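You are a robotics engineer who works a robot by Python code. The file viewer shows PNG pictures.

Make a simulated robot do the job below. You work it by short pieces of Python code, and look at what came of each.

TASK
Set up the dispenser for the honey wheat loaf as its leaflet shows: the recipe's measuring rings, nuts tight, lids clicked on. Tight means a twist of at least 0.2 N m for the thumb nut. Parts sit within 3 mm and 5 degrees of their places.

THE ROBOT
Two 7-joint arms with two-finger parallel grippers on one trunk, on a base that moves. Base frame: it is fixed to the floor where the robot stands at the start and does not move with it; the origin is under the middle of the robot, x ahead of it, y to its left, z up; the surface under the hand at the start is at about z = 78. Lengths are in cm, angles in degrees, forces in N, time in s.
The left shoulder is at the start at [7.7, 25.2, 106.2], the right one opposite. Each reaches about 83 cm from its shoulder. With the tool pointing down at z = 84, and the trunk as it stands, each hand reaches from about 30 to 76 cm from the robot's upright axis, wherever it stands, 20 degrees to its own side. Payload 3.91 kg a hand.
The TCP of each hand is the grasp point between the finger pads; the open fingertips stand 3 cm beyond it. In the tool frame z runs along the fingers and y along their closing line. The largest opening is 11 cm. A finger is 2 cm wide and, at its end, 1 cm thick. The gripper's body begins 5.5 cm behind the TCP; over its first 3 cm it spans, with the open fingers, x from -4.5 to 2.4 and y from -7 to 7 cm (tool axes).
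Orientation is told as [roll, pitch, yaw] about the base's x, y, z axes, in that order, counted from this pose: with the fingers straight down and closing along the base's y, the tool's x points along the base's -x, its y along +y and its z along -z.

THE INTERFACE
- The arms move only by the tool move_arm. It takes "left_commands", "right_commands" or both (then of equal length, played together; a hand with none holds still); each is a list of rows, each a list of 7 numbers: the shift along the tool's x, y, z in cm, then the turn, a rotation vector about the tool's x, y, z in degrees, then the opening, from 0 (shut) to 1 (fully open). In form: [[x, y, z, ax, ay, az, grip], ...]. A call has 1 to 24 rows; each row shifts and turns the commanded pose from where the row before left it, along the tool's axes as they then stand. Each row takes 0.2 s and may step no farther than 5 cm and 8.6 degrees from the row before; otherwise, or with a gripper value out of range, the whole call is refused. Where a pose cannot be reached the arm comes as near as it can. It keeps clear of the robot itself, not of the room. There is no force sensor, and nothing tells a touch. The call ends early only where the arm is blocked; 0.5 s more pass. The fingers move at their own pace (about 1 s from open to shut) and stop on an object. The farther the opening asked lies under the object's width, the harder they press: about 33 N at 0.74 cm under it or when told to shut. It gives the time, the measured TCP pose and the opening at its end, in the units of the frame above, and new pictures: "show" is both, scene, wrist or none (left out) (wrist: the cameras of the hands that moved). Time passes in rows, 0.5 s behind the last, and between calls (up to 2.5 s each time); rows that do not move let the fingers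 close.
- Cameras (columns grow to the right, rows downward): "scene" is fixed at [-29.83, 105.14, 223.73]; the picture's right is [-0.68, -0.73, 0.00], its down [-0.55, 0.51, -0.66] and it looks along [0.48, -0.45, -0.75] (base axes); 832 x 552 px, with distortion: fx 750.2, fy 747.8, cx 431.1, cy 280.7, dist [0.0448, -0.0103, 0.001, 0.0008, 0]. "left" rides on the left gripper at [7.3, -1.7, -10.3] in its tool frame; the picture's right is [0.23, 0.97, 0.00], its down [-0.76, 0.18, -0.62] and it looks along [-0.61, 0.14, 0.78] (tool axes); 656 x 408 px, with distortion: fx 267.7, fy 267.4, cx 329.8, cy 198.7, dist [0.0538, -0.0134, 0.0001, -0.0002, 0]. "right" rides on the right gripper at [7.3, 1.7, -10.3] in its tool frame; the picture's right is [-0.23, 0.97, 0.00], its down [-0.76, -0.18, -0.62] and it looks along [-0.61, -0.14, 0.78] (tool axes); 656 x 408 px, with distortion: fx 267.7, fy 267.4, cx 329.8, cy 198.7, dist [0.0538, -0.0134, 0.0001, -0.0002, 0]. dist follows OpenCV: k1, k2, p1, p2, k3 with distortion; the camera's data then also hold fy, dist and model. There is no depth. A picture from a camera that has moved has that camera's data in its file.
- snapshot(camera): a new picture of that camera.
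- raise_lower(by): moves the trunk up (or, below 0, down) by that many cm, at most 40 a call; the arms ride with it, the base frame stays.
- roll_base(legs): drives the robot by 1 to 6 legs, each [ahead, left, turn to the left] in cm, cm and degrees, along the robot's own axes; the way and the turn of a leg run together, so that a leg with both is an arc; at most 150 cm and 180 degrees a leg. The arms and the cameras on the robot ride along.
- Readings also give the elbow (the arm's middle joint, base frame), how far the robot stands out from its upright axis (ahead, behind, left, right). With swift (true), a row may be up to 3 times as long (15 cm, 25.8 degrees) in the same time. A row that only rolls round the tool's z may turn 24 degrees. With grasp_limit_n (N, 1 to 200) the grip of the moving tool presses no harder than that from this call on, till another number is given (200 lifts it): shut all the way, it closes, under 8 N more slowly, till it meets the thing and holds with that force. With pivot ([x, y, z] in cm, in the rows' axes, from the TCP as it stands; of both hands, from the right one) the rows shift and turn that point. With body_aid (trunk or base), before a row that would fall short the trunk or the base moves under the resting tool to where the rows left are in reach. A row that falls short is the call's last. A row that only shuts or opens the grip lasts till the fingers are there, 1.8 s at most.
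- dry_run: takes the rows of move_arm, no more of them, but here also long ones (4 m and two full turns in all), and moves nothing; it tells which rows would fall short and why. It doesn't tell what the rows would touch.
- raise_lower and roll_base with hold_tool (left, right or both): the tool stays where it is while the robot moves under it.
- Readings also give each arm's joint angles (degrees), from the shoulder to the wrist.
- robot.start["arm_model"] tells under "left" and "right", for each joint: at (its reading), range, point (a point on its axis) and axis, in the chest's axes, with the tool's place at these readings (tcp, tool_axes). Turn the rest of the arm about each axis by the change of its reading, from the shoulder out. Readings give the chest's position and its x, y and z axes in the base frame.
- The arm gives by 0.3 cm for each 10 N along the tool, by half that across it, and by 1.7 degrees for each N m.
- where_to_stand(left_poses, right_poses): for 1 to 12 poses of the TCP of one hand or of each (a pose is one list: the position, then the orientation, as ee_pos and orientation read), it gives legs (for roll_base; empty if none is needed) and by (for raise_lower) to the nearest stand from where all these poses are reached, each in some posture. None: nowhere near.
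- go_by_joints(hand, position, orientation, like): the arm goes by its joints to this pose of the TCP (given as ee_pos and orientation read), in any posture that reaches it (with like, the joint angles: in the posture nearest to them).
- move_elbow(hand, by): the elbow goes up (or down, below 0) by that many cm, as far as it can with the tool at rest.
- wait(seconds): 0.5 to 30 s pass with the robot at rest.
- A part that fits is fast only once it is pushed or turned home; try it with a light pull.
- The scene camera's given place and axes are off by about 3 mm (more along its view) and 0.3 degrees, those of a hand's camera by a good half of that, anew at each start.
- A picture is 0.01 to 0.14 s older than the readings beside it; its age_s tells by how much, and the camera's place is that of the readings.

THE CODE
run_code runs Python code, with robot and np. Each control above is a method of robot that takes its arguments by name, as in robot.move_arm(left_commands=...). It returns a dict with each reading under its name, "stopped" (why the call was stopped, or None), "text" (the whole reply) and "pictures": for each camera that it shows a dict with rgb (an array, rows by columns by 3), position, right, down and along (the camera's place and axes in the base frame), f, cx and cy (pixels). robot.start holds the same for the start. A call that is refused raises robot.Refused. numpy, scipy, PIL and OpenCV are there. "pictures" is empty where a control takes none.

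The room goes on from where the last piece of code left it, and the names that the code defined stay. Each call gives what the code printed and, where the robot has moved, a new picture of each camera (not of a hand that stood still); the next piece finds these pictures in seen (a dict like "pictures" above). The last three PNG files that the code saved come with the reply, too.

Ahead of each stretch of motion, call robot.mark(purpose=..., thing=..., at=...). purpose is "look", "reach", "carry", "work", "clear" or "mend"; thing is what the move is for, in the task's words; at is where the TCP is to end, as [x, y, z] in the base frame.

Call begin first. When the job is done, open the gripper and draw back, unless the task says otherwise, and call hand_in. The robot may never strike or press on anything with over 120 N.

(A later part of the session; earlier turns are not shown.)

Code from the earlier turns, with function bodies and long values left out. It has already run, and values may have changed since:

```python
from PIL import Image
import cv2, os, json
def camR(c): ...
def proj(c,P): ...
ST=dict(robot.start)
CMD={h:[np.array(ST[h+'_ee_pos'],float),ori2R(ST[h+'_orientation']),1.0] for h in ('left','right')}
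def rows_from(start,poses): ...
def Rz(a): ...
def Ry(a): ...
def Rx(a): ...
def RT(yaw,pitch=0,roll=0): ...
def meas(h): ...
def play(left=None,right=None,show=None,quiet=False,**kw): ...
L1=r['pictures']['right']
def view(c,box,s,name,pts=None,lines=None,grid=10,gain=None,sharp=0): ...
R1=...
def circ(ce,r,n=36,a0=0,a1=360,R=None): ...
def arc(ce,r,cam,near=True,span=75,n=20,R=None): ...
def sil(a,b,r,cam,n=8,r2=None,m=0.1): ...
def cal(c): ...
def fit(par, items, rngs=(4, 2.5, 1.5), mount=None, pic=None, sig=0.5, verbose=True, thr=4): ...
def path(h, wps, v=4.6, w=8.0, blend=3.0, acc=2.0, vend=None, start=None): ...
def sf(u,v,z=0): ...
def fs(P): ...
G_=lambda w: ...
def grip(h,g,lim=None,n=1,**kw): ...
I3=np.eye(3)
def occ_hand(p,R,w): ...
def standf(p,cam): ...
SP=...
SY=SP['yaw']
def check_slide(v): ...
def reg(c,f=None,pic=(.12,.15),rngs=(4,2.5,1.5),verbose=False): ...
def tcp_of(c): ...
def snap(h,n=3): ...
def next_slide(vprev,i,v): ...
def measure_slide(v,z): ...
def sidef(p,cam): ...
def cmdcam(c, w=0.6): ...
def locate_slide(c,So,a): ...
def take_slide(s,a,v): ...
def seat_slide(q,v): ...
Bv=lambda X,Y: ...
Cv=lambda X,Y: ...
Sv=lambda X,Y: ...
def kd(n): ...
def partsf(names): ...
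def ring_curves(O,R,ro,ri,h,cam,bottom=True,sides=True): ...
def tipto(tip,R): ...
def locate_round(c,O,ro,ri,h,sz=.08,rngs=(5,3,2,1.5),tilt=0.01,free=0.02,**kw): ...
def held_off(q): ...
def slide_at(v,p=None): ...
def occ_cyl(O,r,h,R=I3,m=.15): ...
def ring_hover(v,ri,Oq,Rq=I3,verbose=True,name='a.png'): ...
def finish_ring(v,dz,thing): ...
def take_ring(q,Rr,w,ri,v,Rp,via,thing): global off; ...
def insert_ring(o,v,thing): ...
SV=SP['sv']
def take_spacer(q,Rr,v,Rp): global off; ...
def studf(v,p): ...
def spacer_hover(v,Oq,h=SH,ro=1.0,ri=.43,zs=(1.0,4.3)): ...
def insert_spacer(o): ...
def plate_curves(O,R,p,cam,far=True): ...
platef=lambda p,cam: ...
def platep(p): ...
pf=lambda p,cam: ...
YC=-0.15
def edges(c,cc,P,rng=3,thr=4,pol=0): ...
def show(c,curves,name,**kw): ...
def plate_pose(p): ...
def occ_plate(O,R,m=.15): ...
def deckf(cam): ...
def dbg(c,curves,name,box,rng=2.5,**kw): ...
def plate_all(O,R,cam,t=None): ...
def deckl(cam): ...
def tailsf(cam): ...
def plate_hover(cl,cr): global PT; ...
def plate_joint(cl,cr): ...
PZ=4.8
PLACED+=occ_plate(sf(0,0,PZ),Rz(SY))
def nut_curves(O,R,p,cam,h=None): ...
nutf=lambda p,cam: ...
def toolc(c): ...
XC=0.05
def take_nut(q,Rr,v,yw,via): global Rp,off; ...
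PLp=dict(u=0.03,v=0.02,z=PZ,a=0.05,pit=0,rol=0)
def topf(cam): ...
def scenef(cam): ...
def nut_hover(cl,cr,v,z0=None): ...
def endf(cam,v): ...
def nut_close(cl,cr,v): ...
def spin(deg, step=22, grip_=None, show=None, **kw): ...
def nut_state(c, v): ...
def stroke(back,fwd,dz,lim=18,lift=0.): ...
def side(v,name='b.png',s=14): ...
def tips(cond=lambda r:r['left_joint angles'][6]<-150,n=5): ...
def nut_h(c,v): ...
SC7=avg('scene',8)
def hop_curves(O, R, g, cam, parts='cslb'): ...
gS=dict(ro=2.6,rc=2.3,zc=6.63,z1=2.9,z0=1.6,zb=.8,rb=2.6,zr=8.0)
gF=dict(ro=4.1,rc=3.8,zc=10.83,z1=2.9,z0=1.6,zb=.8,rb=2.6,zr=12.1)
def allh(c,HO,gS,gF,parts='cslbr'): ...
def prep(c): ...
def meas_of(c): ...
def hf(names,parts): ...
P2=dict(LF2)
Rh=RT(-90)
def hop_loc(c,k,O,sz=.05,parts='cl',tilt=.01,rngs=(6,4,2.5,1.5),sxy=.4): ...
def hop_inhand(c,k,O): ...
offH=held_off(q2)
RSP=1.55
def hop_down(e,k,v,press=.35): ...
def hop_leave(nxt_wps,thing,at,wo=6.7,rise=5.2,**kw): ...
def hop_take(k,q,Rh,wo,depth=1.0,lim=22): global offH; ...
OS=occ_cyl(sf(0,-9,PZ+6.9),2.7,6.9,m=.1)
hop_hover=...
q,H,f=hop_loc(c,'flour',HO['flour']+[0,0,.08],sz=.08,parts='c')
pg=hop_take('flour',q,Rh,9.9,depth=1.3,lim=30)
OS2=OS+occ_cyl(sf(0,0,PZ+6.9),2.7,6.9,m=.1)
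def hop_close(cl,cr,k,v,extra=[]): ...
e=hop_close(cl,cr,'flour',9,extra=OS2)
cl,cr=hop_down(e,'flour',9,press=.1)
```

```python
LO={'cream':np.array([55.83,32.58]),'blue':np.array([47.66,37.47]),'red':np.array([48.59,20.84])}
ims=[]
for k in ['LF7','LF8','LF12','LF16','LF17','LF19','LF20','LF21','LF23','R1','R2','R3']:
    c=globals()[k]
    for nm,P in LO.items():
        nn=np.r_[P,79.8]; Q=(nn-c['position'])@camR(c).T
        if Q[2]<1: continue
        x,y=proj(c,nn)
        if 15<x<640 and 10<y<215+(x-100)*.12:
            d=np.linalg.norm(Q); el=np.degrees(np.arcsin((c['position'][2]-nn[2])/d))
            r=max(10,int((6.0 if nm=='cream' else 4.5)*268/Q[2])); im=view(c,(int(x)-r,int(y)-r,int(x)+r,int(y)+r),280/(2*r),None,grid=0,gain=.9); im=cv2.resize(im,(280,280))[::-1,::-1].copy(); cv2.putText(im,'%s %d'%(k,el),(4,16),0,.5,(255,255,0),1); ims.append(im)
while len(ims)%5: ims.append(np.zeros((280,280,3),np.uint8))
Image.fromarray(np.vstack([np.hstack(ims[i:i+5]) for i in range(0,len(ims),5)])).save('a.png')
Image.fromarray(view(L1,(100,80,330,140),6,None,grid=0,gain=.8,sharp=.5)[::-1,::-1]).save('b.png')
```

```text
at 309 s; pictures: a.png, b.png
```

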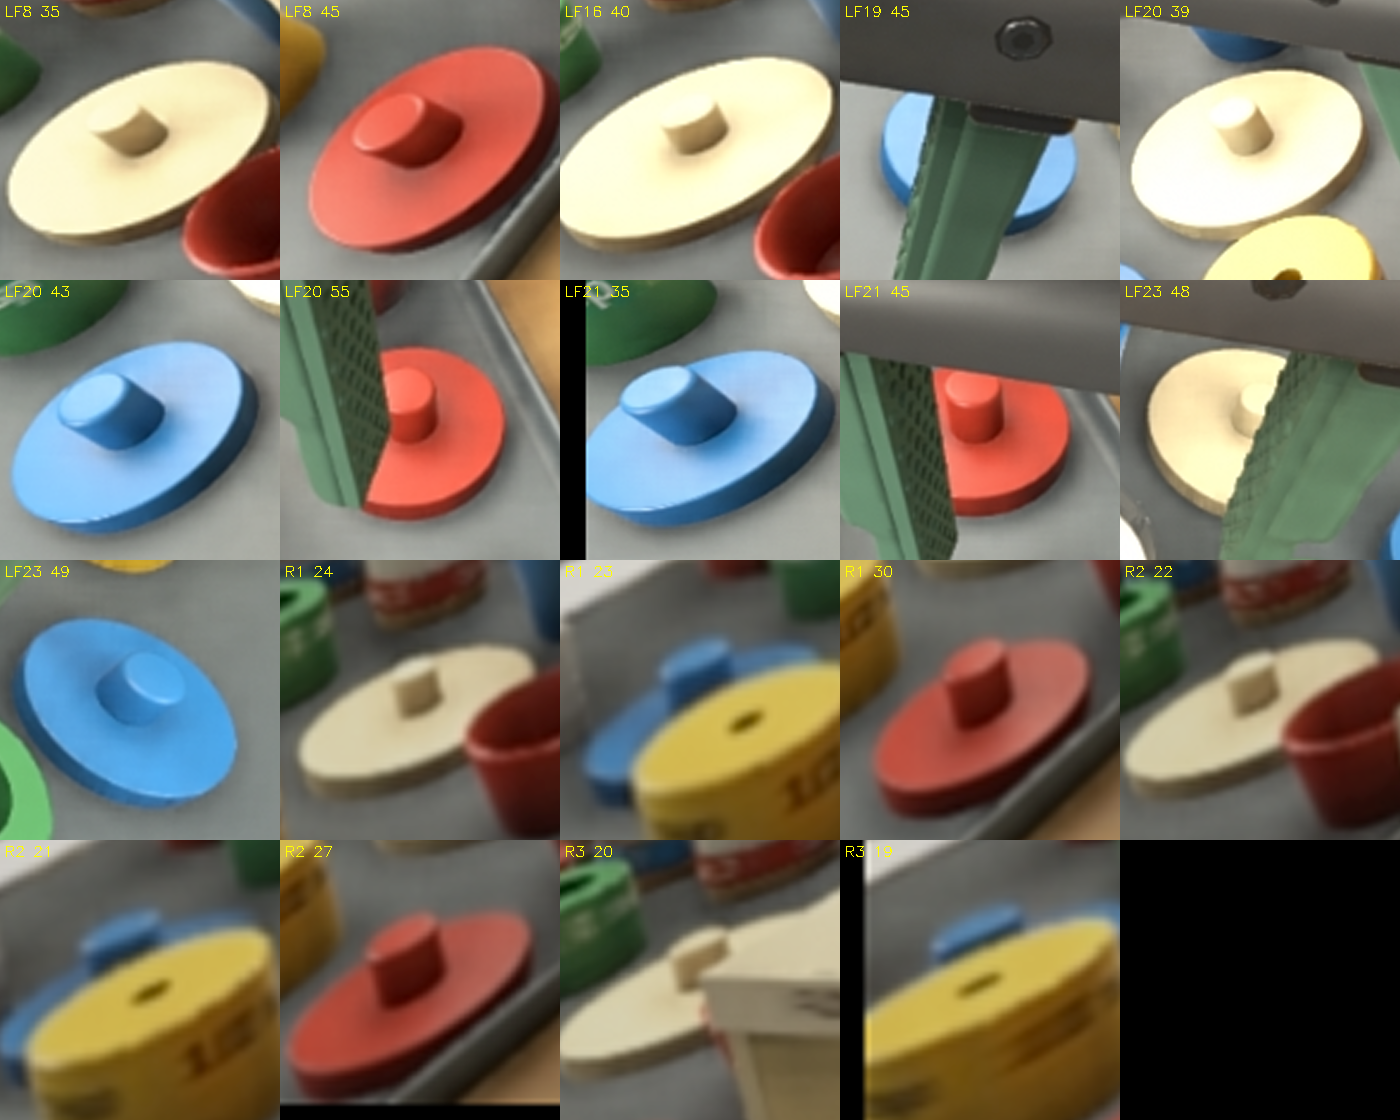

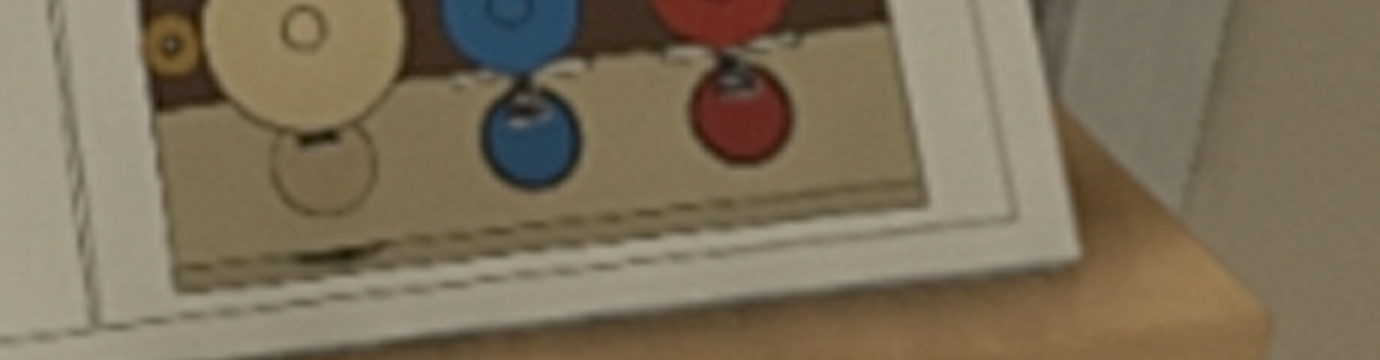

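```python
def lid_curves(O,R,g,cam,parts='tbks'):
    # O: centre of the lid's top face; g: r, h (side), rk, hk
    z=R[:,2]; L=[]; d=(np.array(cam)-O)@R; D=max(np.hypot(d[0],d[1]),g['r']*1.02); sp=np.degrees(np.arccos(g['r']/D))*.85
    if 't' in parts: L.append(circ(O,g['r'],60,R=R))
    if 'b' in parts and D>g['r']*1.15: L.append(arc(O-z*g['h'],g['r'],cam,True,sp,24,R))
    if 'k' in parts: L.append(circ(O+z*g['hk'],g['rk'],20,R=R)); L.append(arc(O,g['rk'],cam,True,70,10,R))
    if 's' in parts: L+=sil(O,O+z*g['hk'],g['rk'],cam,5)
    return L
def lf(names,parts='tbks'):
    def f(p,cam): return sum([lid_curves(np.array([p[k+'x'],p[k+'y'],p['zt']]),I3,dict(r=p['rC' if k=='cream' else 'rS'],h=p['h'],rk=p['rk'],hk=p['hk']),cam,parts) for k in names],[])
    return f
par={k+a:(LO[k][i],.3) for k in LO for i,a in enumerate('xy')}; par.update(zt=(79.35,.3),rC=(4.3,.2),rS=(2.9,.2),h=(.8,.2),rk=(.8,.1),hk=(1.55,.3))
PP={k:prep(globals()[k]) for k in ('LF8','LF16','LF20','LF21','LF23')}
for k in ('LF20','LF21'): PP[k]['d']=np.zeros(6)
items=[(PP['LF8'],lf(['cream','red'])),(PP['LF16'],lf(['cream'])),(PP['LF20'],lf(['cream','blue','red'])),(PP['LF21'],lf(['blue','red'])),(PP['LF23'],lf(['blue','cream'])),(P2,lf(['cream','blue','red'],'tk')),(SC7,lf(['cream','blue'],'tb')),(R1,lf(['red']))]
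LP=fit(par,items,rngs=(5,3,2,1.5),pic=lambda c:(.1,.1) if c is not SC7 else (.05,.03))
Image.fromarray(np.vstack([show(PP['LF20'],lf(['cream','blue','red'])(LP,cal(PP['LF20'])['position']),None,s=4,box=(310,90,630,260),grid=0),show(PP['LF21'],lf(['cream','blue','red'])(LP,cal(PP['LF21'])['position']),None,s=4,box=(310,130,630,260),grid=0)])).save('a.png')
```

```text
creamx=55.88(0.05) creamy=32.66(0.05) bluex=47.67(0.04) bluey=37.51(0.05) redx=48.64(0.04) redy=20.83(0.04) zt=79.31(0.06) rC=4.42(0.01) rS=3.00(0.01) h=0.01(0.02) rk=0.86(0.01) hk=1.66(0.01)
  edges [(230, 0.11), (117, 0.09), (283, 0.15), (121, 0.16), (153, 0.15), (266, 0.1), (168, 0.1), (119, 0.11)]
at 309 s; pictures: a.png
```

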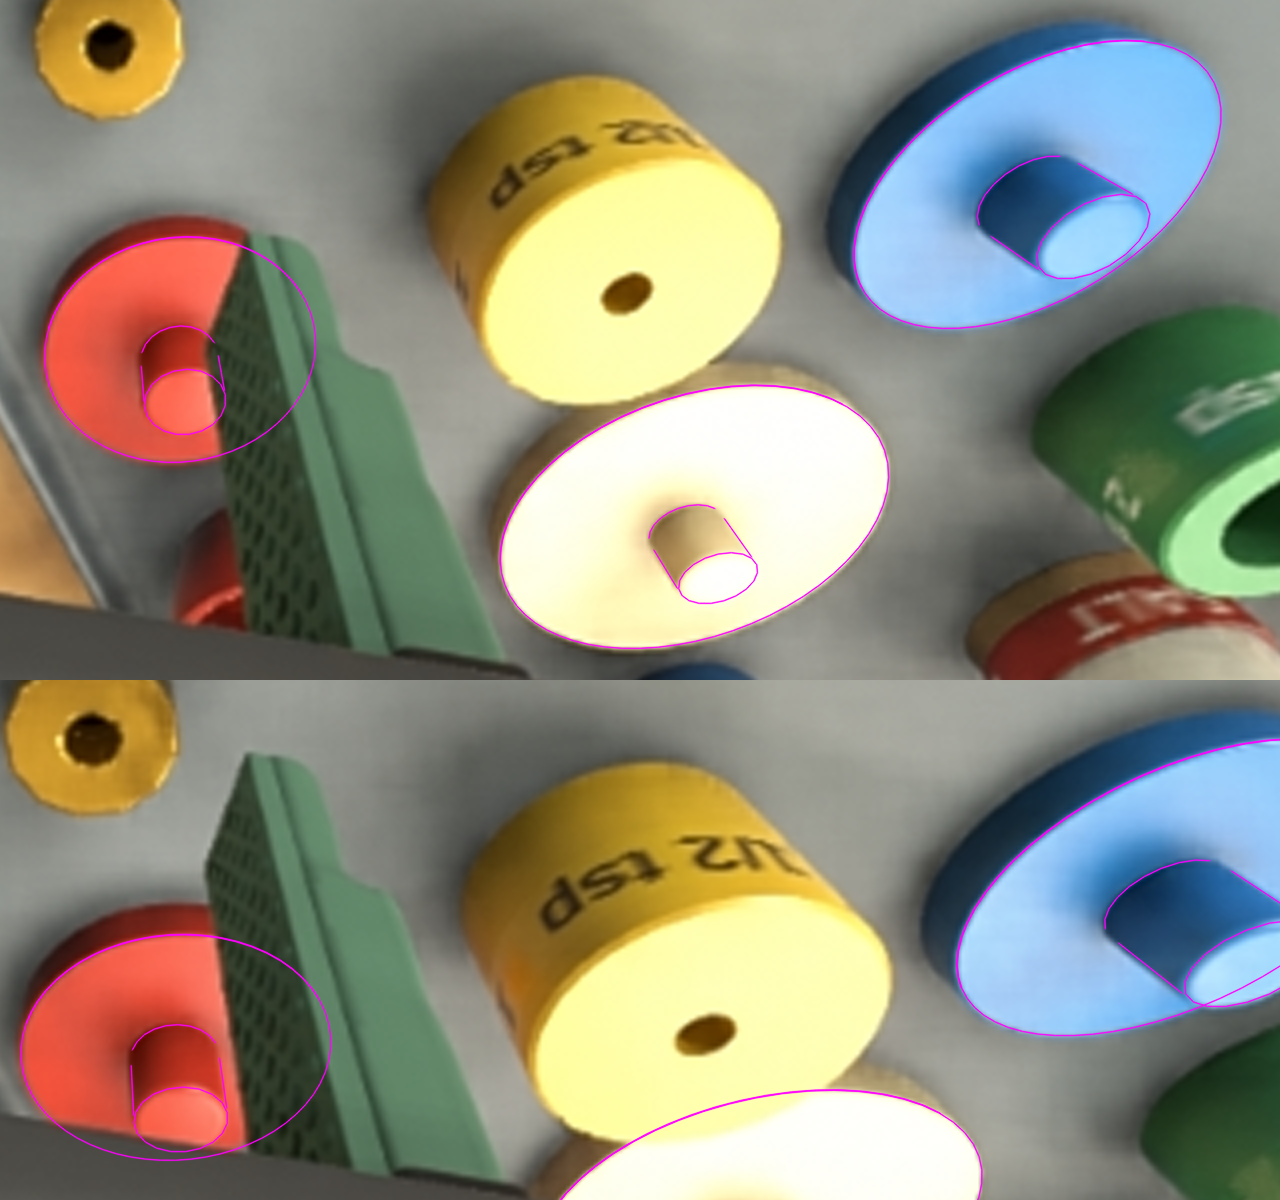

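```python
gL={k:dict(r=4.42 if k=='cream' else 3.0,h=.8,rk=.86,hk=1.66) for k in LO}; LO={k:np.array([LP[k+'x'],LP[k+'y'],79.33]) for k in LO}
Rl=RT(SY); hv=LO['red']+[0,0,1.66+3+1.3]
hop_leave([(np.array([57.5,4,110.5]),RT(-68),G_(9.5)),(np.array([52,16,99]),RT(-15),G_(3.6)),(hv+[0,0,3],Rl),(hv,Rl,G_(3.6),1.8)],'red lid',LO['red']+[0,0,3.1],wo=9.5,rise=5.4)
def lid_loc(c,k,O,sz=.05,sxy=.3,tilt=.01,rngs=(5,3,2,1.5),parts='tks',verbose=True):
    pc,Rc=c['cmd'][:2]; cc=dict(c); cc['occ']=occ_hand(pc,Rc,c['st']['left_width'])
    f=lambda p,cam:lid_curves(np.array([p['x'],p['y'],p['z']]),Ry(p['pit'])@Rx(p['rol']),gL[k],cam,parts)
    H=fit(dict(x=(O[0],sxy),y=(O[1],sxy),z=(O[2],sz),pit=(0,tilt),rol=(0,tilt)),[(cc,f)],rngs=rngs,verbose=verbose)
    return np.array([H['x'],H['y'],H['z']]),H,f
c=snap('left',4); cmdcam(c,.5); LF28=c
q,H,f=lid_loc(c,'red',LO['red'],sz=.15); print(q,held_off(q))
show(c,lid_curves(q,I3,gL['red'],cal(c)['position']),'a.png',s=5,box=(240,60,430,220))
cr=snap('right',8); RH=cr; Image.fromarray(view(cr,(200,40,470,200),5,None,grid=0,gain=.7,sharp=.5)[::-1,::-1]).save('b.png')
```

```text
20 every row is in reach
left pos [48.6  20.89 85.  ] ori [0.0, 0.1, 15.3] w 3.67 | meas-cmd [-0.04  0.06 -0.29] [-0.03  0.1  -0.13] | J [103.5, 83.8, -101.0, 129.5, 74.3, -73.7, 72.4] stopped None t 314.5
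False
x=48.68(0.02) y=20.85(0.01) z=79.39(0.05) pit=0.00(0.01) rol=-0.00(0.01)
  edges [(82, 0.22)]
[48.68 20.85 79.39] [-0.05  0.01  5.9 ]
at 314 s; pictures: scene, left, a.png, b.png
```

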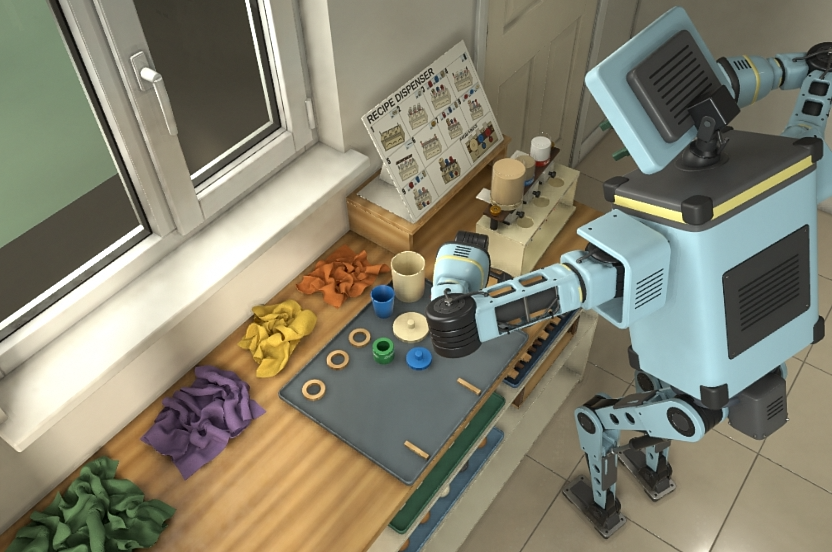

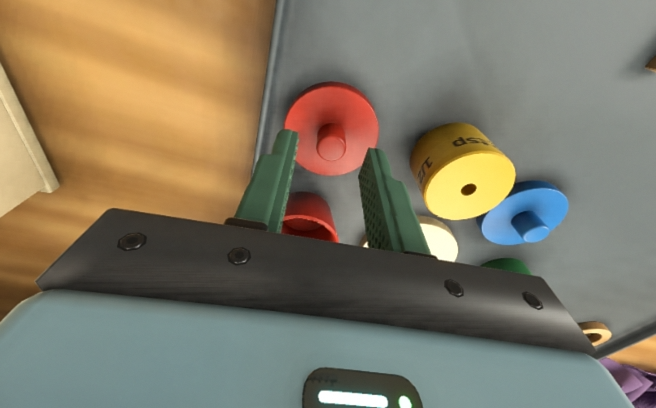

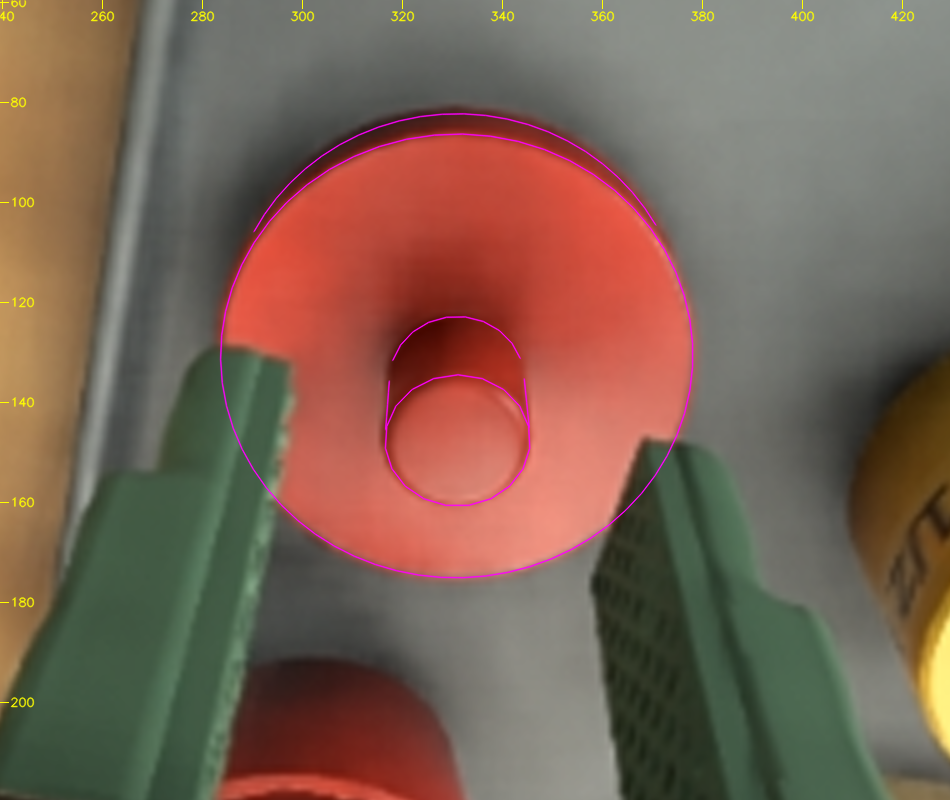

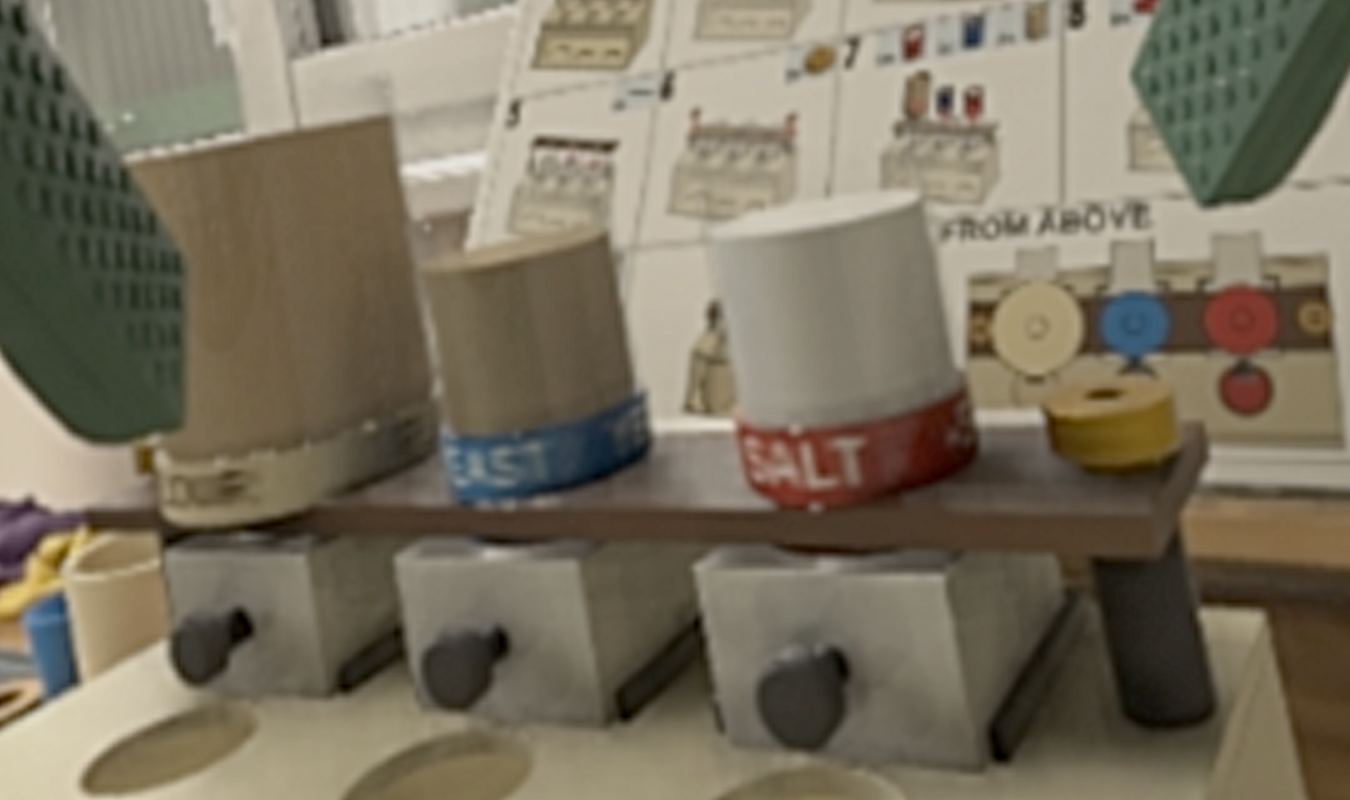

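```python
def lid_take(k,c,R,lim=25):
    global offL
    cmdcam(c,1.0); q,H,f=lid_loc(c,k,LO[k]+[0,0,.1],sz=.25); print('lid',q)
    pg=q-R@np.array([XC+.03,YC,3.17])
    play(left=path('left',[(pg+[0,0,1.7],R,G_(3.2),1.3),(pg,R,G_(3.2),.9)],blend=.4,acc=.7))
    if abs(meas('left')[0][2]-pg[2])>0.45 or 'short' in ST['text']: return
    grip('left',0,lim=lim)
    if abs(ST['left_width']-1.72)>.4: return
    c=snap('left',4); cmdcam(c,1.0); q2,H,f=lid_loc(c,k,q,sz=.15,tilt=.3); offL=held_off(q2); print('off',offL)
    show(c,f(H,cal(c)['position']),'c.png',s=3,box=(220,60,440,250)); return pg
RIM={'red':PZ-.75+gS['zr'],'blue':PZ-.75+gS['zr'],'cream':PZ-.75+gF['zr']}; LV={'red':-9,'blue':0,'cream':9}
def lid_hover(k,via,gap=2.0,du=.12,dv=.1):
    hv=sf(du,LV[k]+dv,RIM[k]+gap+.8)-Rl@(offL-[XC,YC,0])
    w=path('left',via+[(hv+[0,0,2.2]+Rz(SY)@np.array([-.6,.6,0]),Rl,0),(hv,Rl,0,1.6)],blend=1.5)
    t=robot.dry_run(left_commands=rows_from(CMD['left'],w[:24]))['text']; print(len(w),t)
    if 'every row' in t: play(left=w,show='wrist'); return True
pg=lid_take('red',LF28,Rl)
if pg is not None:
    robot.mark(purpose='carry',thing='red lid onto the salt hopper',at=sf(0,-9,RIM['red']+3.4).tolist())
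    lid_hover('red',[(pg+[0,0,2],Rl,0,2.5),(np.array([49,18,95]),Rl,0),(sf(-8,20,17),Rl),(sf(-7,9,22.5),Rl),(sf(-3,-3,22.5),Rl)])
    cl=snap('left',6); cr=snap('right',8); LF29=cl
    x,y=proj(cr,sf(0,-9,11.5)).astype(int); Image.fromarray(view(cr,(x-50,y-50,x+50,y+45),9,None,grid=0,gain=.7,sharp=.5)[::-1,::-1]).save('b.png')
```

```text
x=48.62(0.02) y=20.84(0.02) z=79.48(0.05) pit=0.00(0.01) rol=-0.00(0.01)
  edges [(82, 0.24)]
lid [48.62 20.84 79.48]
left pos [48.59 21.08 82.56] ori [0.0, 0.2, 15.3] w 3.18 | meas-cmd [-0.07  0.07 -0.09] [-0.05  0.19 -0.13] | J [100.3, 82.5, -102.4, 127.3, 71.3, -70.1, 72.7] stopped None t 315.3
left pos [48.64 21.11 82.56] ori [-0.1, 0.0, 15.3] w 1.64 | meas-cmd [-0.02  0.1  -0.09] [-0.1  -0.03 -0.13] | J [100.2, 82.6, -102.4, 127.3, 71.3, -70.0, 72.6] stopped None t 316.4
x=48.62(0.02) y=20.87(0.01) z=79.48(0.05) pit=0.05(0.28) rol=-0.01(0.29)
  edges [(48, 0.18)]
off [ 0.08 -0.12  3.17]
17 every row is in reach
left pos [ 64.5  -20.29 109.16] ori [0.0, 0.1, 15.2] w 1.64 | meas-cmd [ 0.24 -0.05 -0.21] [-0.03  0.1  -0.23] | J [130.8, 4.8, -91.4, 64.2, 104.0, -96.6, 84.4] stopped None t 320.2
at 320 s; pictures: scene, left, c.png, b.png
```

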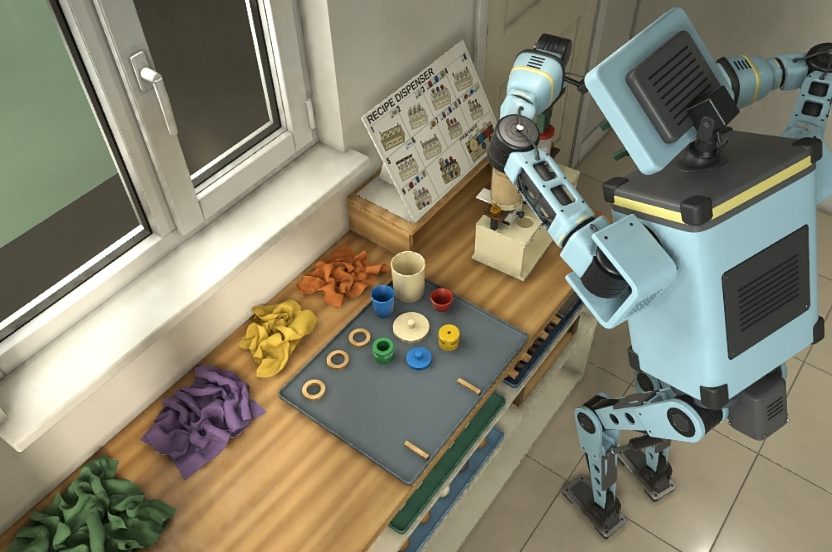

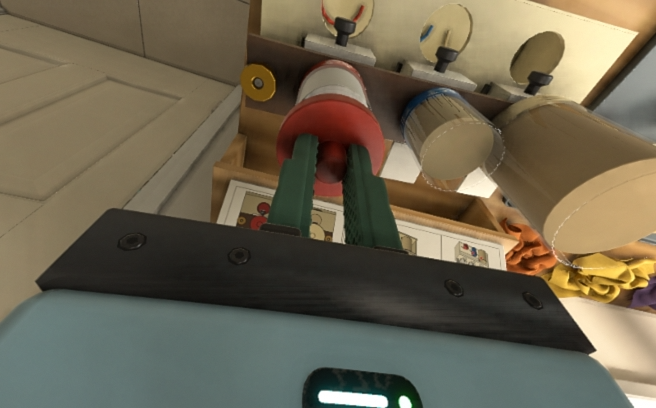

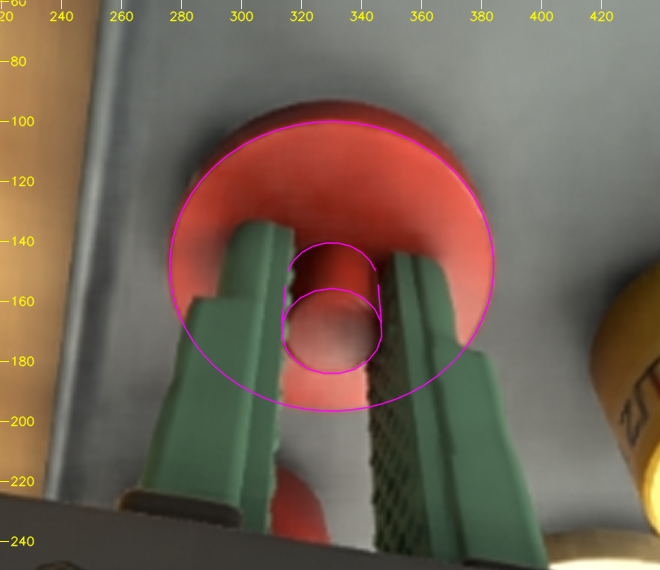

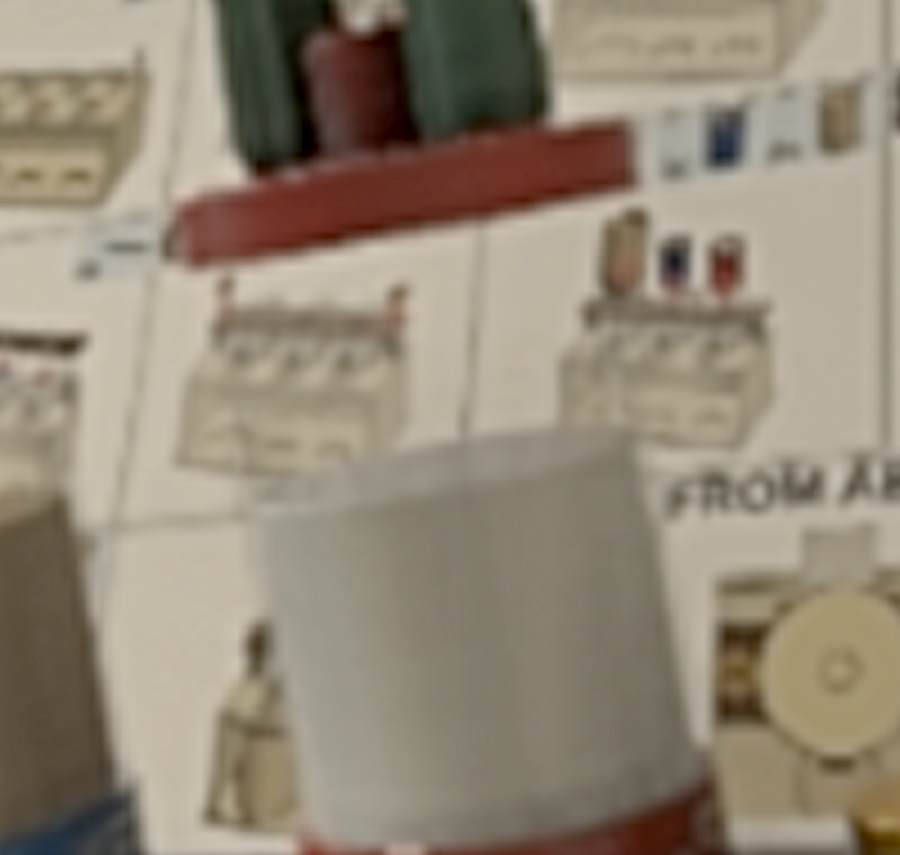

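```python
HK={'red':'salt','blue':'yeast','cream':'flour'}; HPOS={k:np.array([.03,LV[k]+.02,PZ-.75]) for k in LV}; LIDS=[]
def hocc(skip=None): return sum([occ_cyl(sf(HPOS[k][0],HPOS[k][1],RIM[k]-1.1),(gF if k=='cream' else gS)['ro'],RIM[k]-1.1-PZ,m=.1) for k in LV if k!=skip],[])+sum([occ_cyl(sf(0,LV[k],RIM[k]+.3),gL[k]['r'],.9,m=.1) for k in LIDS],[])
def lid_close(cl,cr,k,fitH=True,gap=None):
    v=LV[k]; g=gF if k=='cream' else gS; pc,Rc,_=CMD['left']
    cmdcam(cl,1.0); O0,H0,_=lid_loc(cl,k,pc+Rc@offL,sz=.15,tilt=.3,verbose=False,rngs=(3,2,1.5)); c0=cal(cl); rel=camR(c0)@(O0-c0['position']); print('in hand',held_off(O0),round(H0['pit'],2),round(H0['rol'],2))
    cl['d']=np.zeros(6); pc=meas('left')[0]; O=pc+Rc@offL
    base=[o_ for o_ in PLACED if not(o_[0]=='box' and o_[4][1]>15)]+occ_plate(sf(0,0,PZ),Rz(SY),-.08)+occ_cyl(sf(0,SV,6.0),1.2,1.1,m=.05)+occ_cyl(sf(0,-SV,6.0),1.2,1.1,m=.05)
    hand=occ_hand(pc,Rc,ST['left_width']); held=hand+occ_cyl(O,gL[k]['r'],.8,m=.15)
    pfq=lambda p,cam:plate_all(*plate_pose(PLp),cam,.77)+standf(SP,cam)+([circ(sf(.02,s*SV,6.12),1.31,30) for s in (1,-1)] if fs(cam)[0]>-15 else [])
    for c in (cl,cr):
        c['occ']=base+held+hocc(); fit({},[(c,pfq)],rngs=(4,2.5,1.5,1.2),pic=(.15,.12),thr=3); print(c['d'])
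    c1=cal(cl); O=c1['position']+camR(c1).T@rel; print('lid by the left camera',fs(O))
    a=dict(cl); a['occ']=hand; b=dict(cr); b['occ']=hand+hocc(k); a2=dict(cl); a2['occ']=held+hocc(k); b2=dict(cr); b2['occ']=held+hocc(k)
    def hL(p,cam):
        Q=sf(p['u'],p['v'],p['z']); z=np.array([0,0,1.])
        return [arc(Q+z*g['zc'],g['rc'],cam,True,80,30),arc(Q+z*g['z0'],g['ro'],cam,True,50,24),arc(Q+z*g['z1'],g['rc'],cam,True,45,16)]
    def hR(p,cam):
        Q=sf(p['u'],p['v'],p['z']); z=np.array([0,0,1.])
        return sil(Q+z*g['z0'],Q+z*g['z1'],g['ro'],cam,6)+[arc(Q+z*g['z1'],g['ro'],cam,True,70,24),arc(Q+z*g['z0'],g['ro'],cam,True,75,24),arc(Q+z*g['zc'],g['rc'],cam,False,80,24)]+sil(Q+z*(g['z1']+.8),Q+z*g['zc'],g['rc'],cam,12)
    h0=HPOS[k]; Hh=fit(dict(u=(h0[0],.08),v=(h0[1],.08),z=(h0[2],.05 if fitH else .4)),[(a2,hL),(b2,hR)],rngs=(2.5,2,1.5) if fitH else (5,3,2,1.5))
    def fL(p,cam): return lid_curves(sf(p['u'],p['v'],p['z']),Rz(SY)@Ry(p['pit'])@Rx(p['rol']),gL[k],cam,'tks')
    def fR(p,cam):
        Q=sf(p['u'],p['v'],p['z']); R=Rz(SY)@Ry(p['pit'])@Rx(p['rol']); z=R[:,2]; r=gL[k]['r']; up_=(cam-Q)[2]>0
        return sil(Q,Q-z*p['h'],r,cam,4)+[arc(Q,r,cam,not up_,80,24,R),arc(Q-z*p['h'],r,cam,(cam-Q)[2]>-.8,80,24,R)]
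    q=fs(O); B_=fit(dict(u=(q[0],.2),v=(q[1],.2),z=(q[2],.2),pit=(0,.5),rol=(0,.5),h=(.8,.05)),[(a,fL),(b,fR)],rngs=(3,2,1.5))
    x,y=proj(cal(cr),sf(0,v,RIM[k]-1.5)).astype(int); rim=[circ(sf(Hh['u'],Hh['v'],Hh['z']+g['zr']),g['ro'],40)]
    A=show(cl,pfq(0,cal(cl)['position'])+fL(B_,cal(cl)['position'])+hL(Hh,cal(cl)['position']),None,s=3.4,box=(220,0,440,220),grid=0,gain=.7)
    Bm=show(cr,rim+fR(B_,cal(cr)['position'])+hR(Hh,cal(cr)['position']),None,s=6.8,box=(x-50,y-55,x+50,y+55),grid=0,gain=.7)
    n=min(len(A),len(Bm)); Image.fromarray(np.hstack([A[:n],Bm[::-1,::-1][:n]])).save('a.png')
    e=np.array([B_['u']-Hh['u'],B_['v']-Hh['v'],B_['z']-Hh['z']-g['zr']]); print('lid top - rim',e,'hopper',np.round([Hh['u'],Hh['v'],Hh['z']],2),'lid z %.2f'%B_['z'],'tcp',fs(pc)); return e
e=lid_close(cl,cr,'red')
```

```text
in hand [ 0.08 -0.14  3.17] 0.05 0.0

  edges [(178, 0.42)]
[ 0.05 -0.09 -0.02 -0.03 -0.05  0.12]

  edges [(200, 0.22)]
[-0.09 -0.03  0.05  0.07 -0.03  0.01]
lid by the left camera [ 0.31 -9.14 14.43]
u=0.12(0.01) v=-8.94(0.02) z=4.10(0.02)
  edges [(54, 0.3), (104, 0.35)]
u=0.22(0.02) v=-9.14(0.01) z=14.57(0.03) pit=0.06(0.39) rol=-0.06(0.35) h=0.85(0.03)
  edges [(41, 0.32), (54, 0.19)]
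lid top - rim [ 0.1  -0.19  2.75] hopper [ 0.12 -8.94  4.1 ] lid z 14.57 tcp [ 0.36 -9.03 17.53]
at 320 s; pictures: a.png
```

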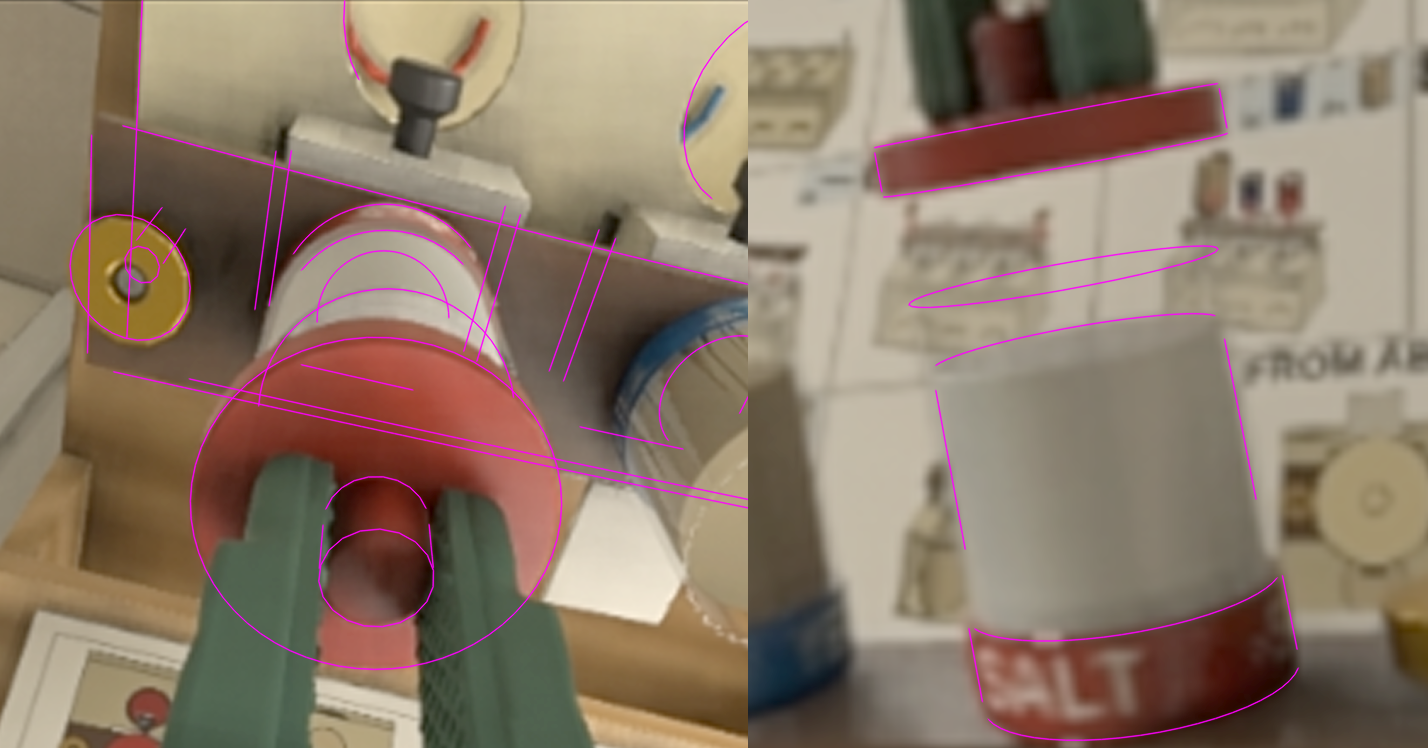

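```python
def lid_down(e,to=.35):
    pc=CMD['left'][0]; d=Rz(SY)@np.array([-e[0],-e[1],0])
    play(left=path('left',[(pc+d-[0,0,e[2]-1.5],Rl,0,.9),(pc+d-[0,0,e[2]-to],Rl,0,.4)],blend=.15,acc=.5,vend=.25),show='wrist')
    return snap('left',6),snap('right',8)
cl,cr=lid_down(np.array([.12,-.18,2.75]))
e2=lid_close(cl,cr,'red'); RL1=cr
Image.fromarray(view(cr,(x-45,y-30,x+45,y+40),11,None,grid=0,gain=.7,sharp=.5)[::-1,::-1]).save('b.png')
```

```text
left pos [ 64.17 -20.23 106.89] ori [-0.2, 0.0, 15.4] w 1.64 | meas-cmd [ 0.07 -0.13 -0.08] [-0.19 -0.05 -0.03] | J [128.6, 6.0, -91.9, 67.3, 102.5, -94.5, 85.9] stopped None t 321.4
in hand [ 0.04 -0.14  3.14] 0.06 -0.07

  edges [(198, 0.31)]
[-0.03  0.03  0.07 -0.02  0.11 -0.31]

  edges [(194, 0.2)]
[-0.08 -0.04  0.05  0.06 -0.02  0.01]
lid by the left camera [ 0.11 -8.88 12.16]
u=0.05(0.01) v=-8.94(0.01) z=4.12(0.02)
  edges [(39, 0.11), (83, 0.26)]
u=0.12(0.02) v=-8.87(0.02) z=12.12(0.04) pit=0.18(0.39) rol=-0.23(0.40) h=0.80(0.04)
  edges [(39, 0.44), (36, 0.26)]
lid top - rim [0.07 0.08 0.28] hopper [ 0.05 -8.94  4.12] lid z 12.12 tcp [ 0.06 -8.89 15.26]
at 321 s; pictures: scene, left, a.png, b.png
```

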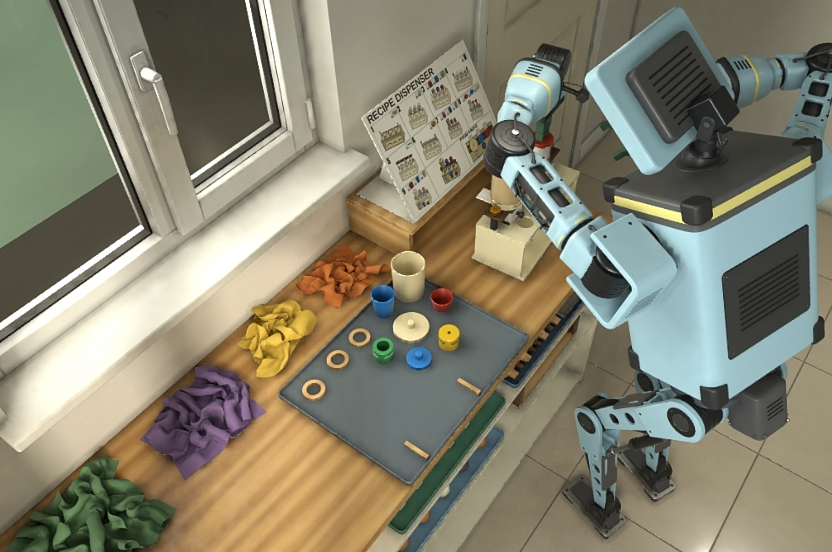

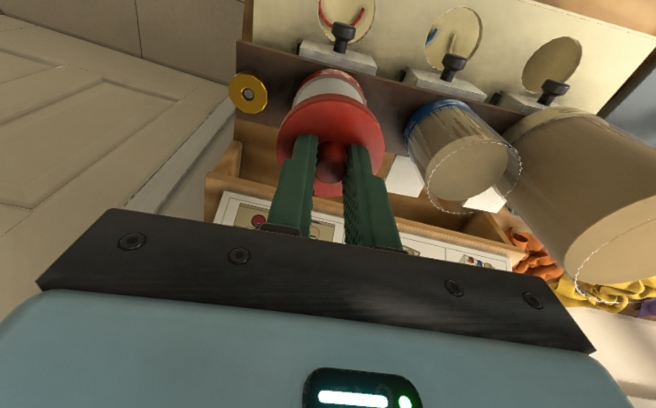

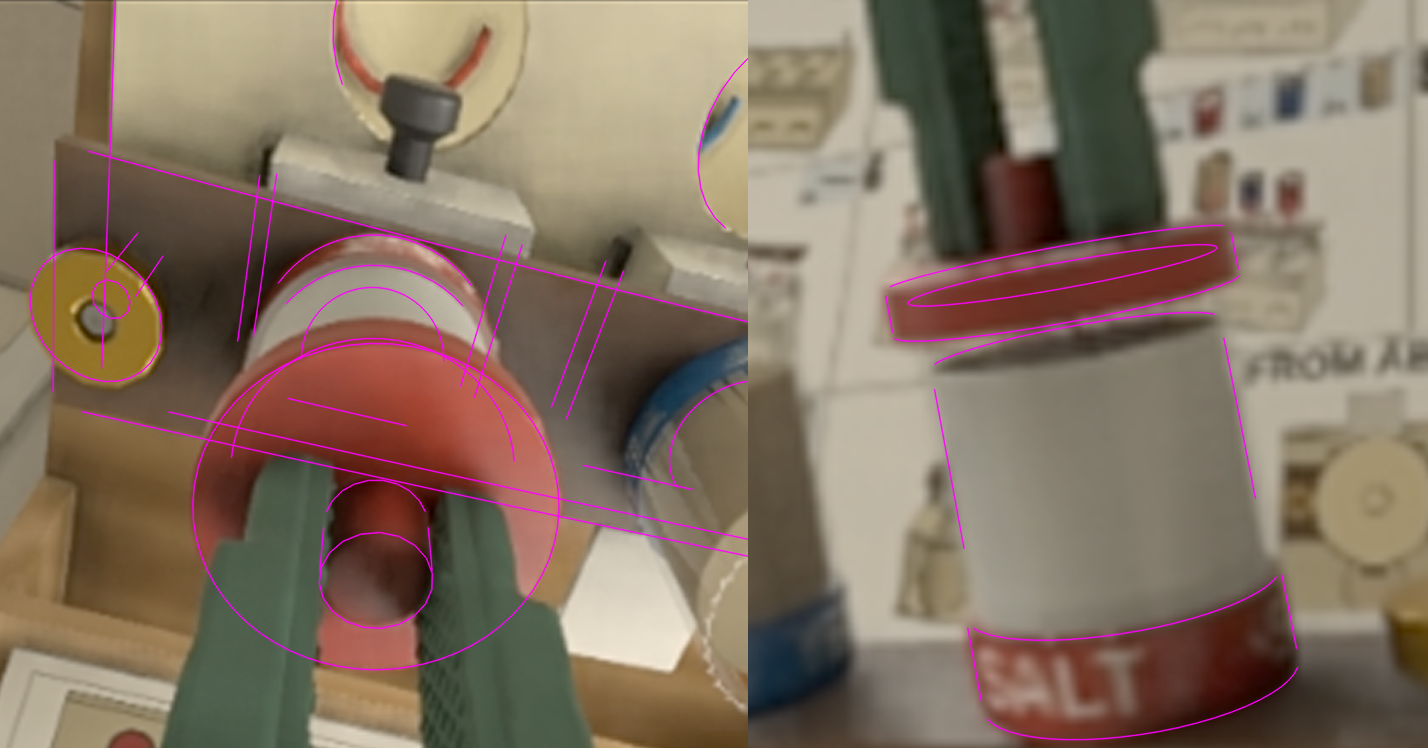

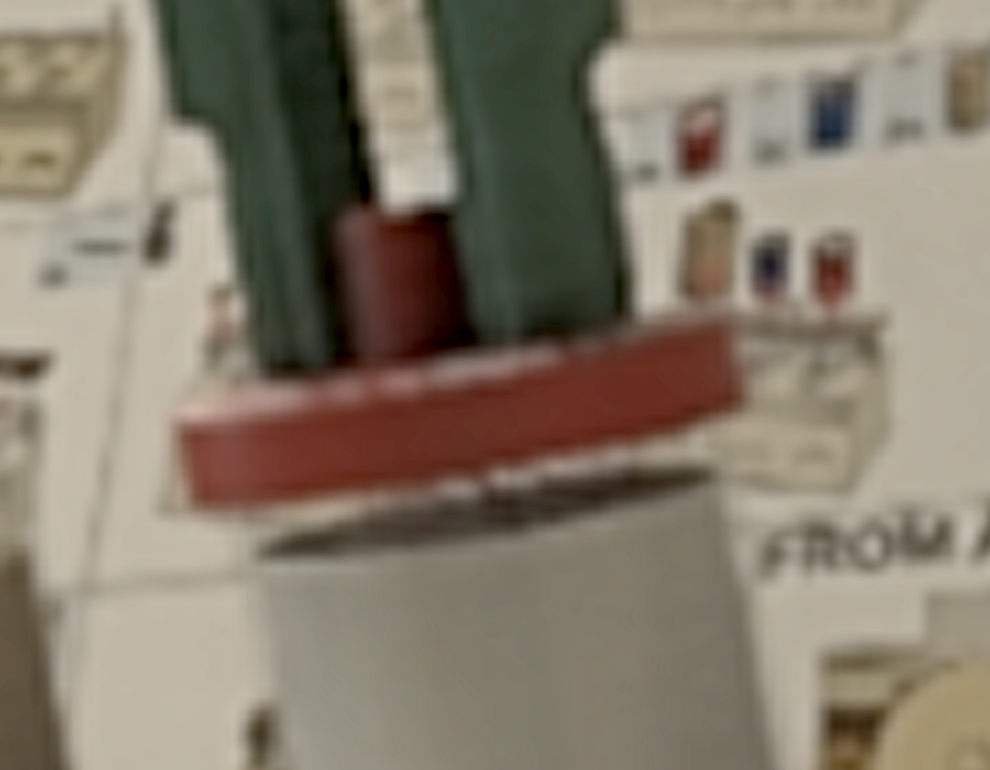

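```python
pc0=CMD['left'][0].copy()
robot.mark(purpose='work',thing='press the red lid home',at=(pc0-[0,0,.3]).tolist())
play(left=path('left',[(pc0-[0,0,1.3],Rl,0,.45)],acc=.5,vend=.25),show='wrist')
cl,cr=snap('left',6),snap('right',8); e3=lid_close(cl,cr,'red'); RL2=cr
Image.fromarray(np.hstack([view(c,(x-35,y-30,x+35,y+40),10,None,grid=0,gain=.7,sharp=.5)[::-1,::-1] for c in (RL1,RL2)])).save('b.png')
```

```text
left pos [ 64.09 -20.2  106.84] ori [-0.4, -0.2, 15.3] w 1.64 | meas-cmd [-0.01 -0.1   1.17] [-0.33 -0.3  -0.13] | J [128.3, 6.2, -91.8, 67.6, 102.0, -94.2, 86.1] stopped None t 322.2
in hand [ 0.04 -0.21  3.11] 0.05 -0.04

  edges [(200, 0.31)]
[-0.02  0.05 -0.07 -0.03  0.12 -0.26]

  edges [(202, 0.17)]
[-0.02 -0.03 -0.01  0.06 -0.01  0.03]
lid by the left camera [ 0.09 -8.94 12.05]
u=0.05(0.01) v=-8.94(0.01) z=4.09(0.02)
  edges [(39, 0.1), (90, 0.28)]
u=0.11(0.02) v=-8.94(0.02) z=11.99(0.04) pit=-0.13(0.41) rol=-0.14(0.41) h=0.82(0.04)
  edges [(39, 0.58), (34, 0.29)]
lid top - rim [0.06 0.01 0.18] hopper [ 0.05 -8.94  4.09] lid z 11.99 tcp [-0.01 -8.84 15.21]
at 322 s; pictures: scene, a.png, b.png
```

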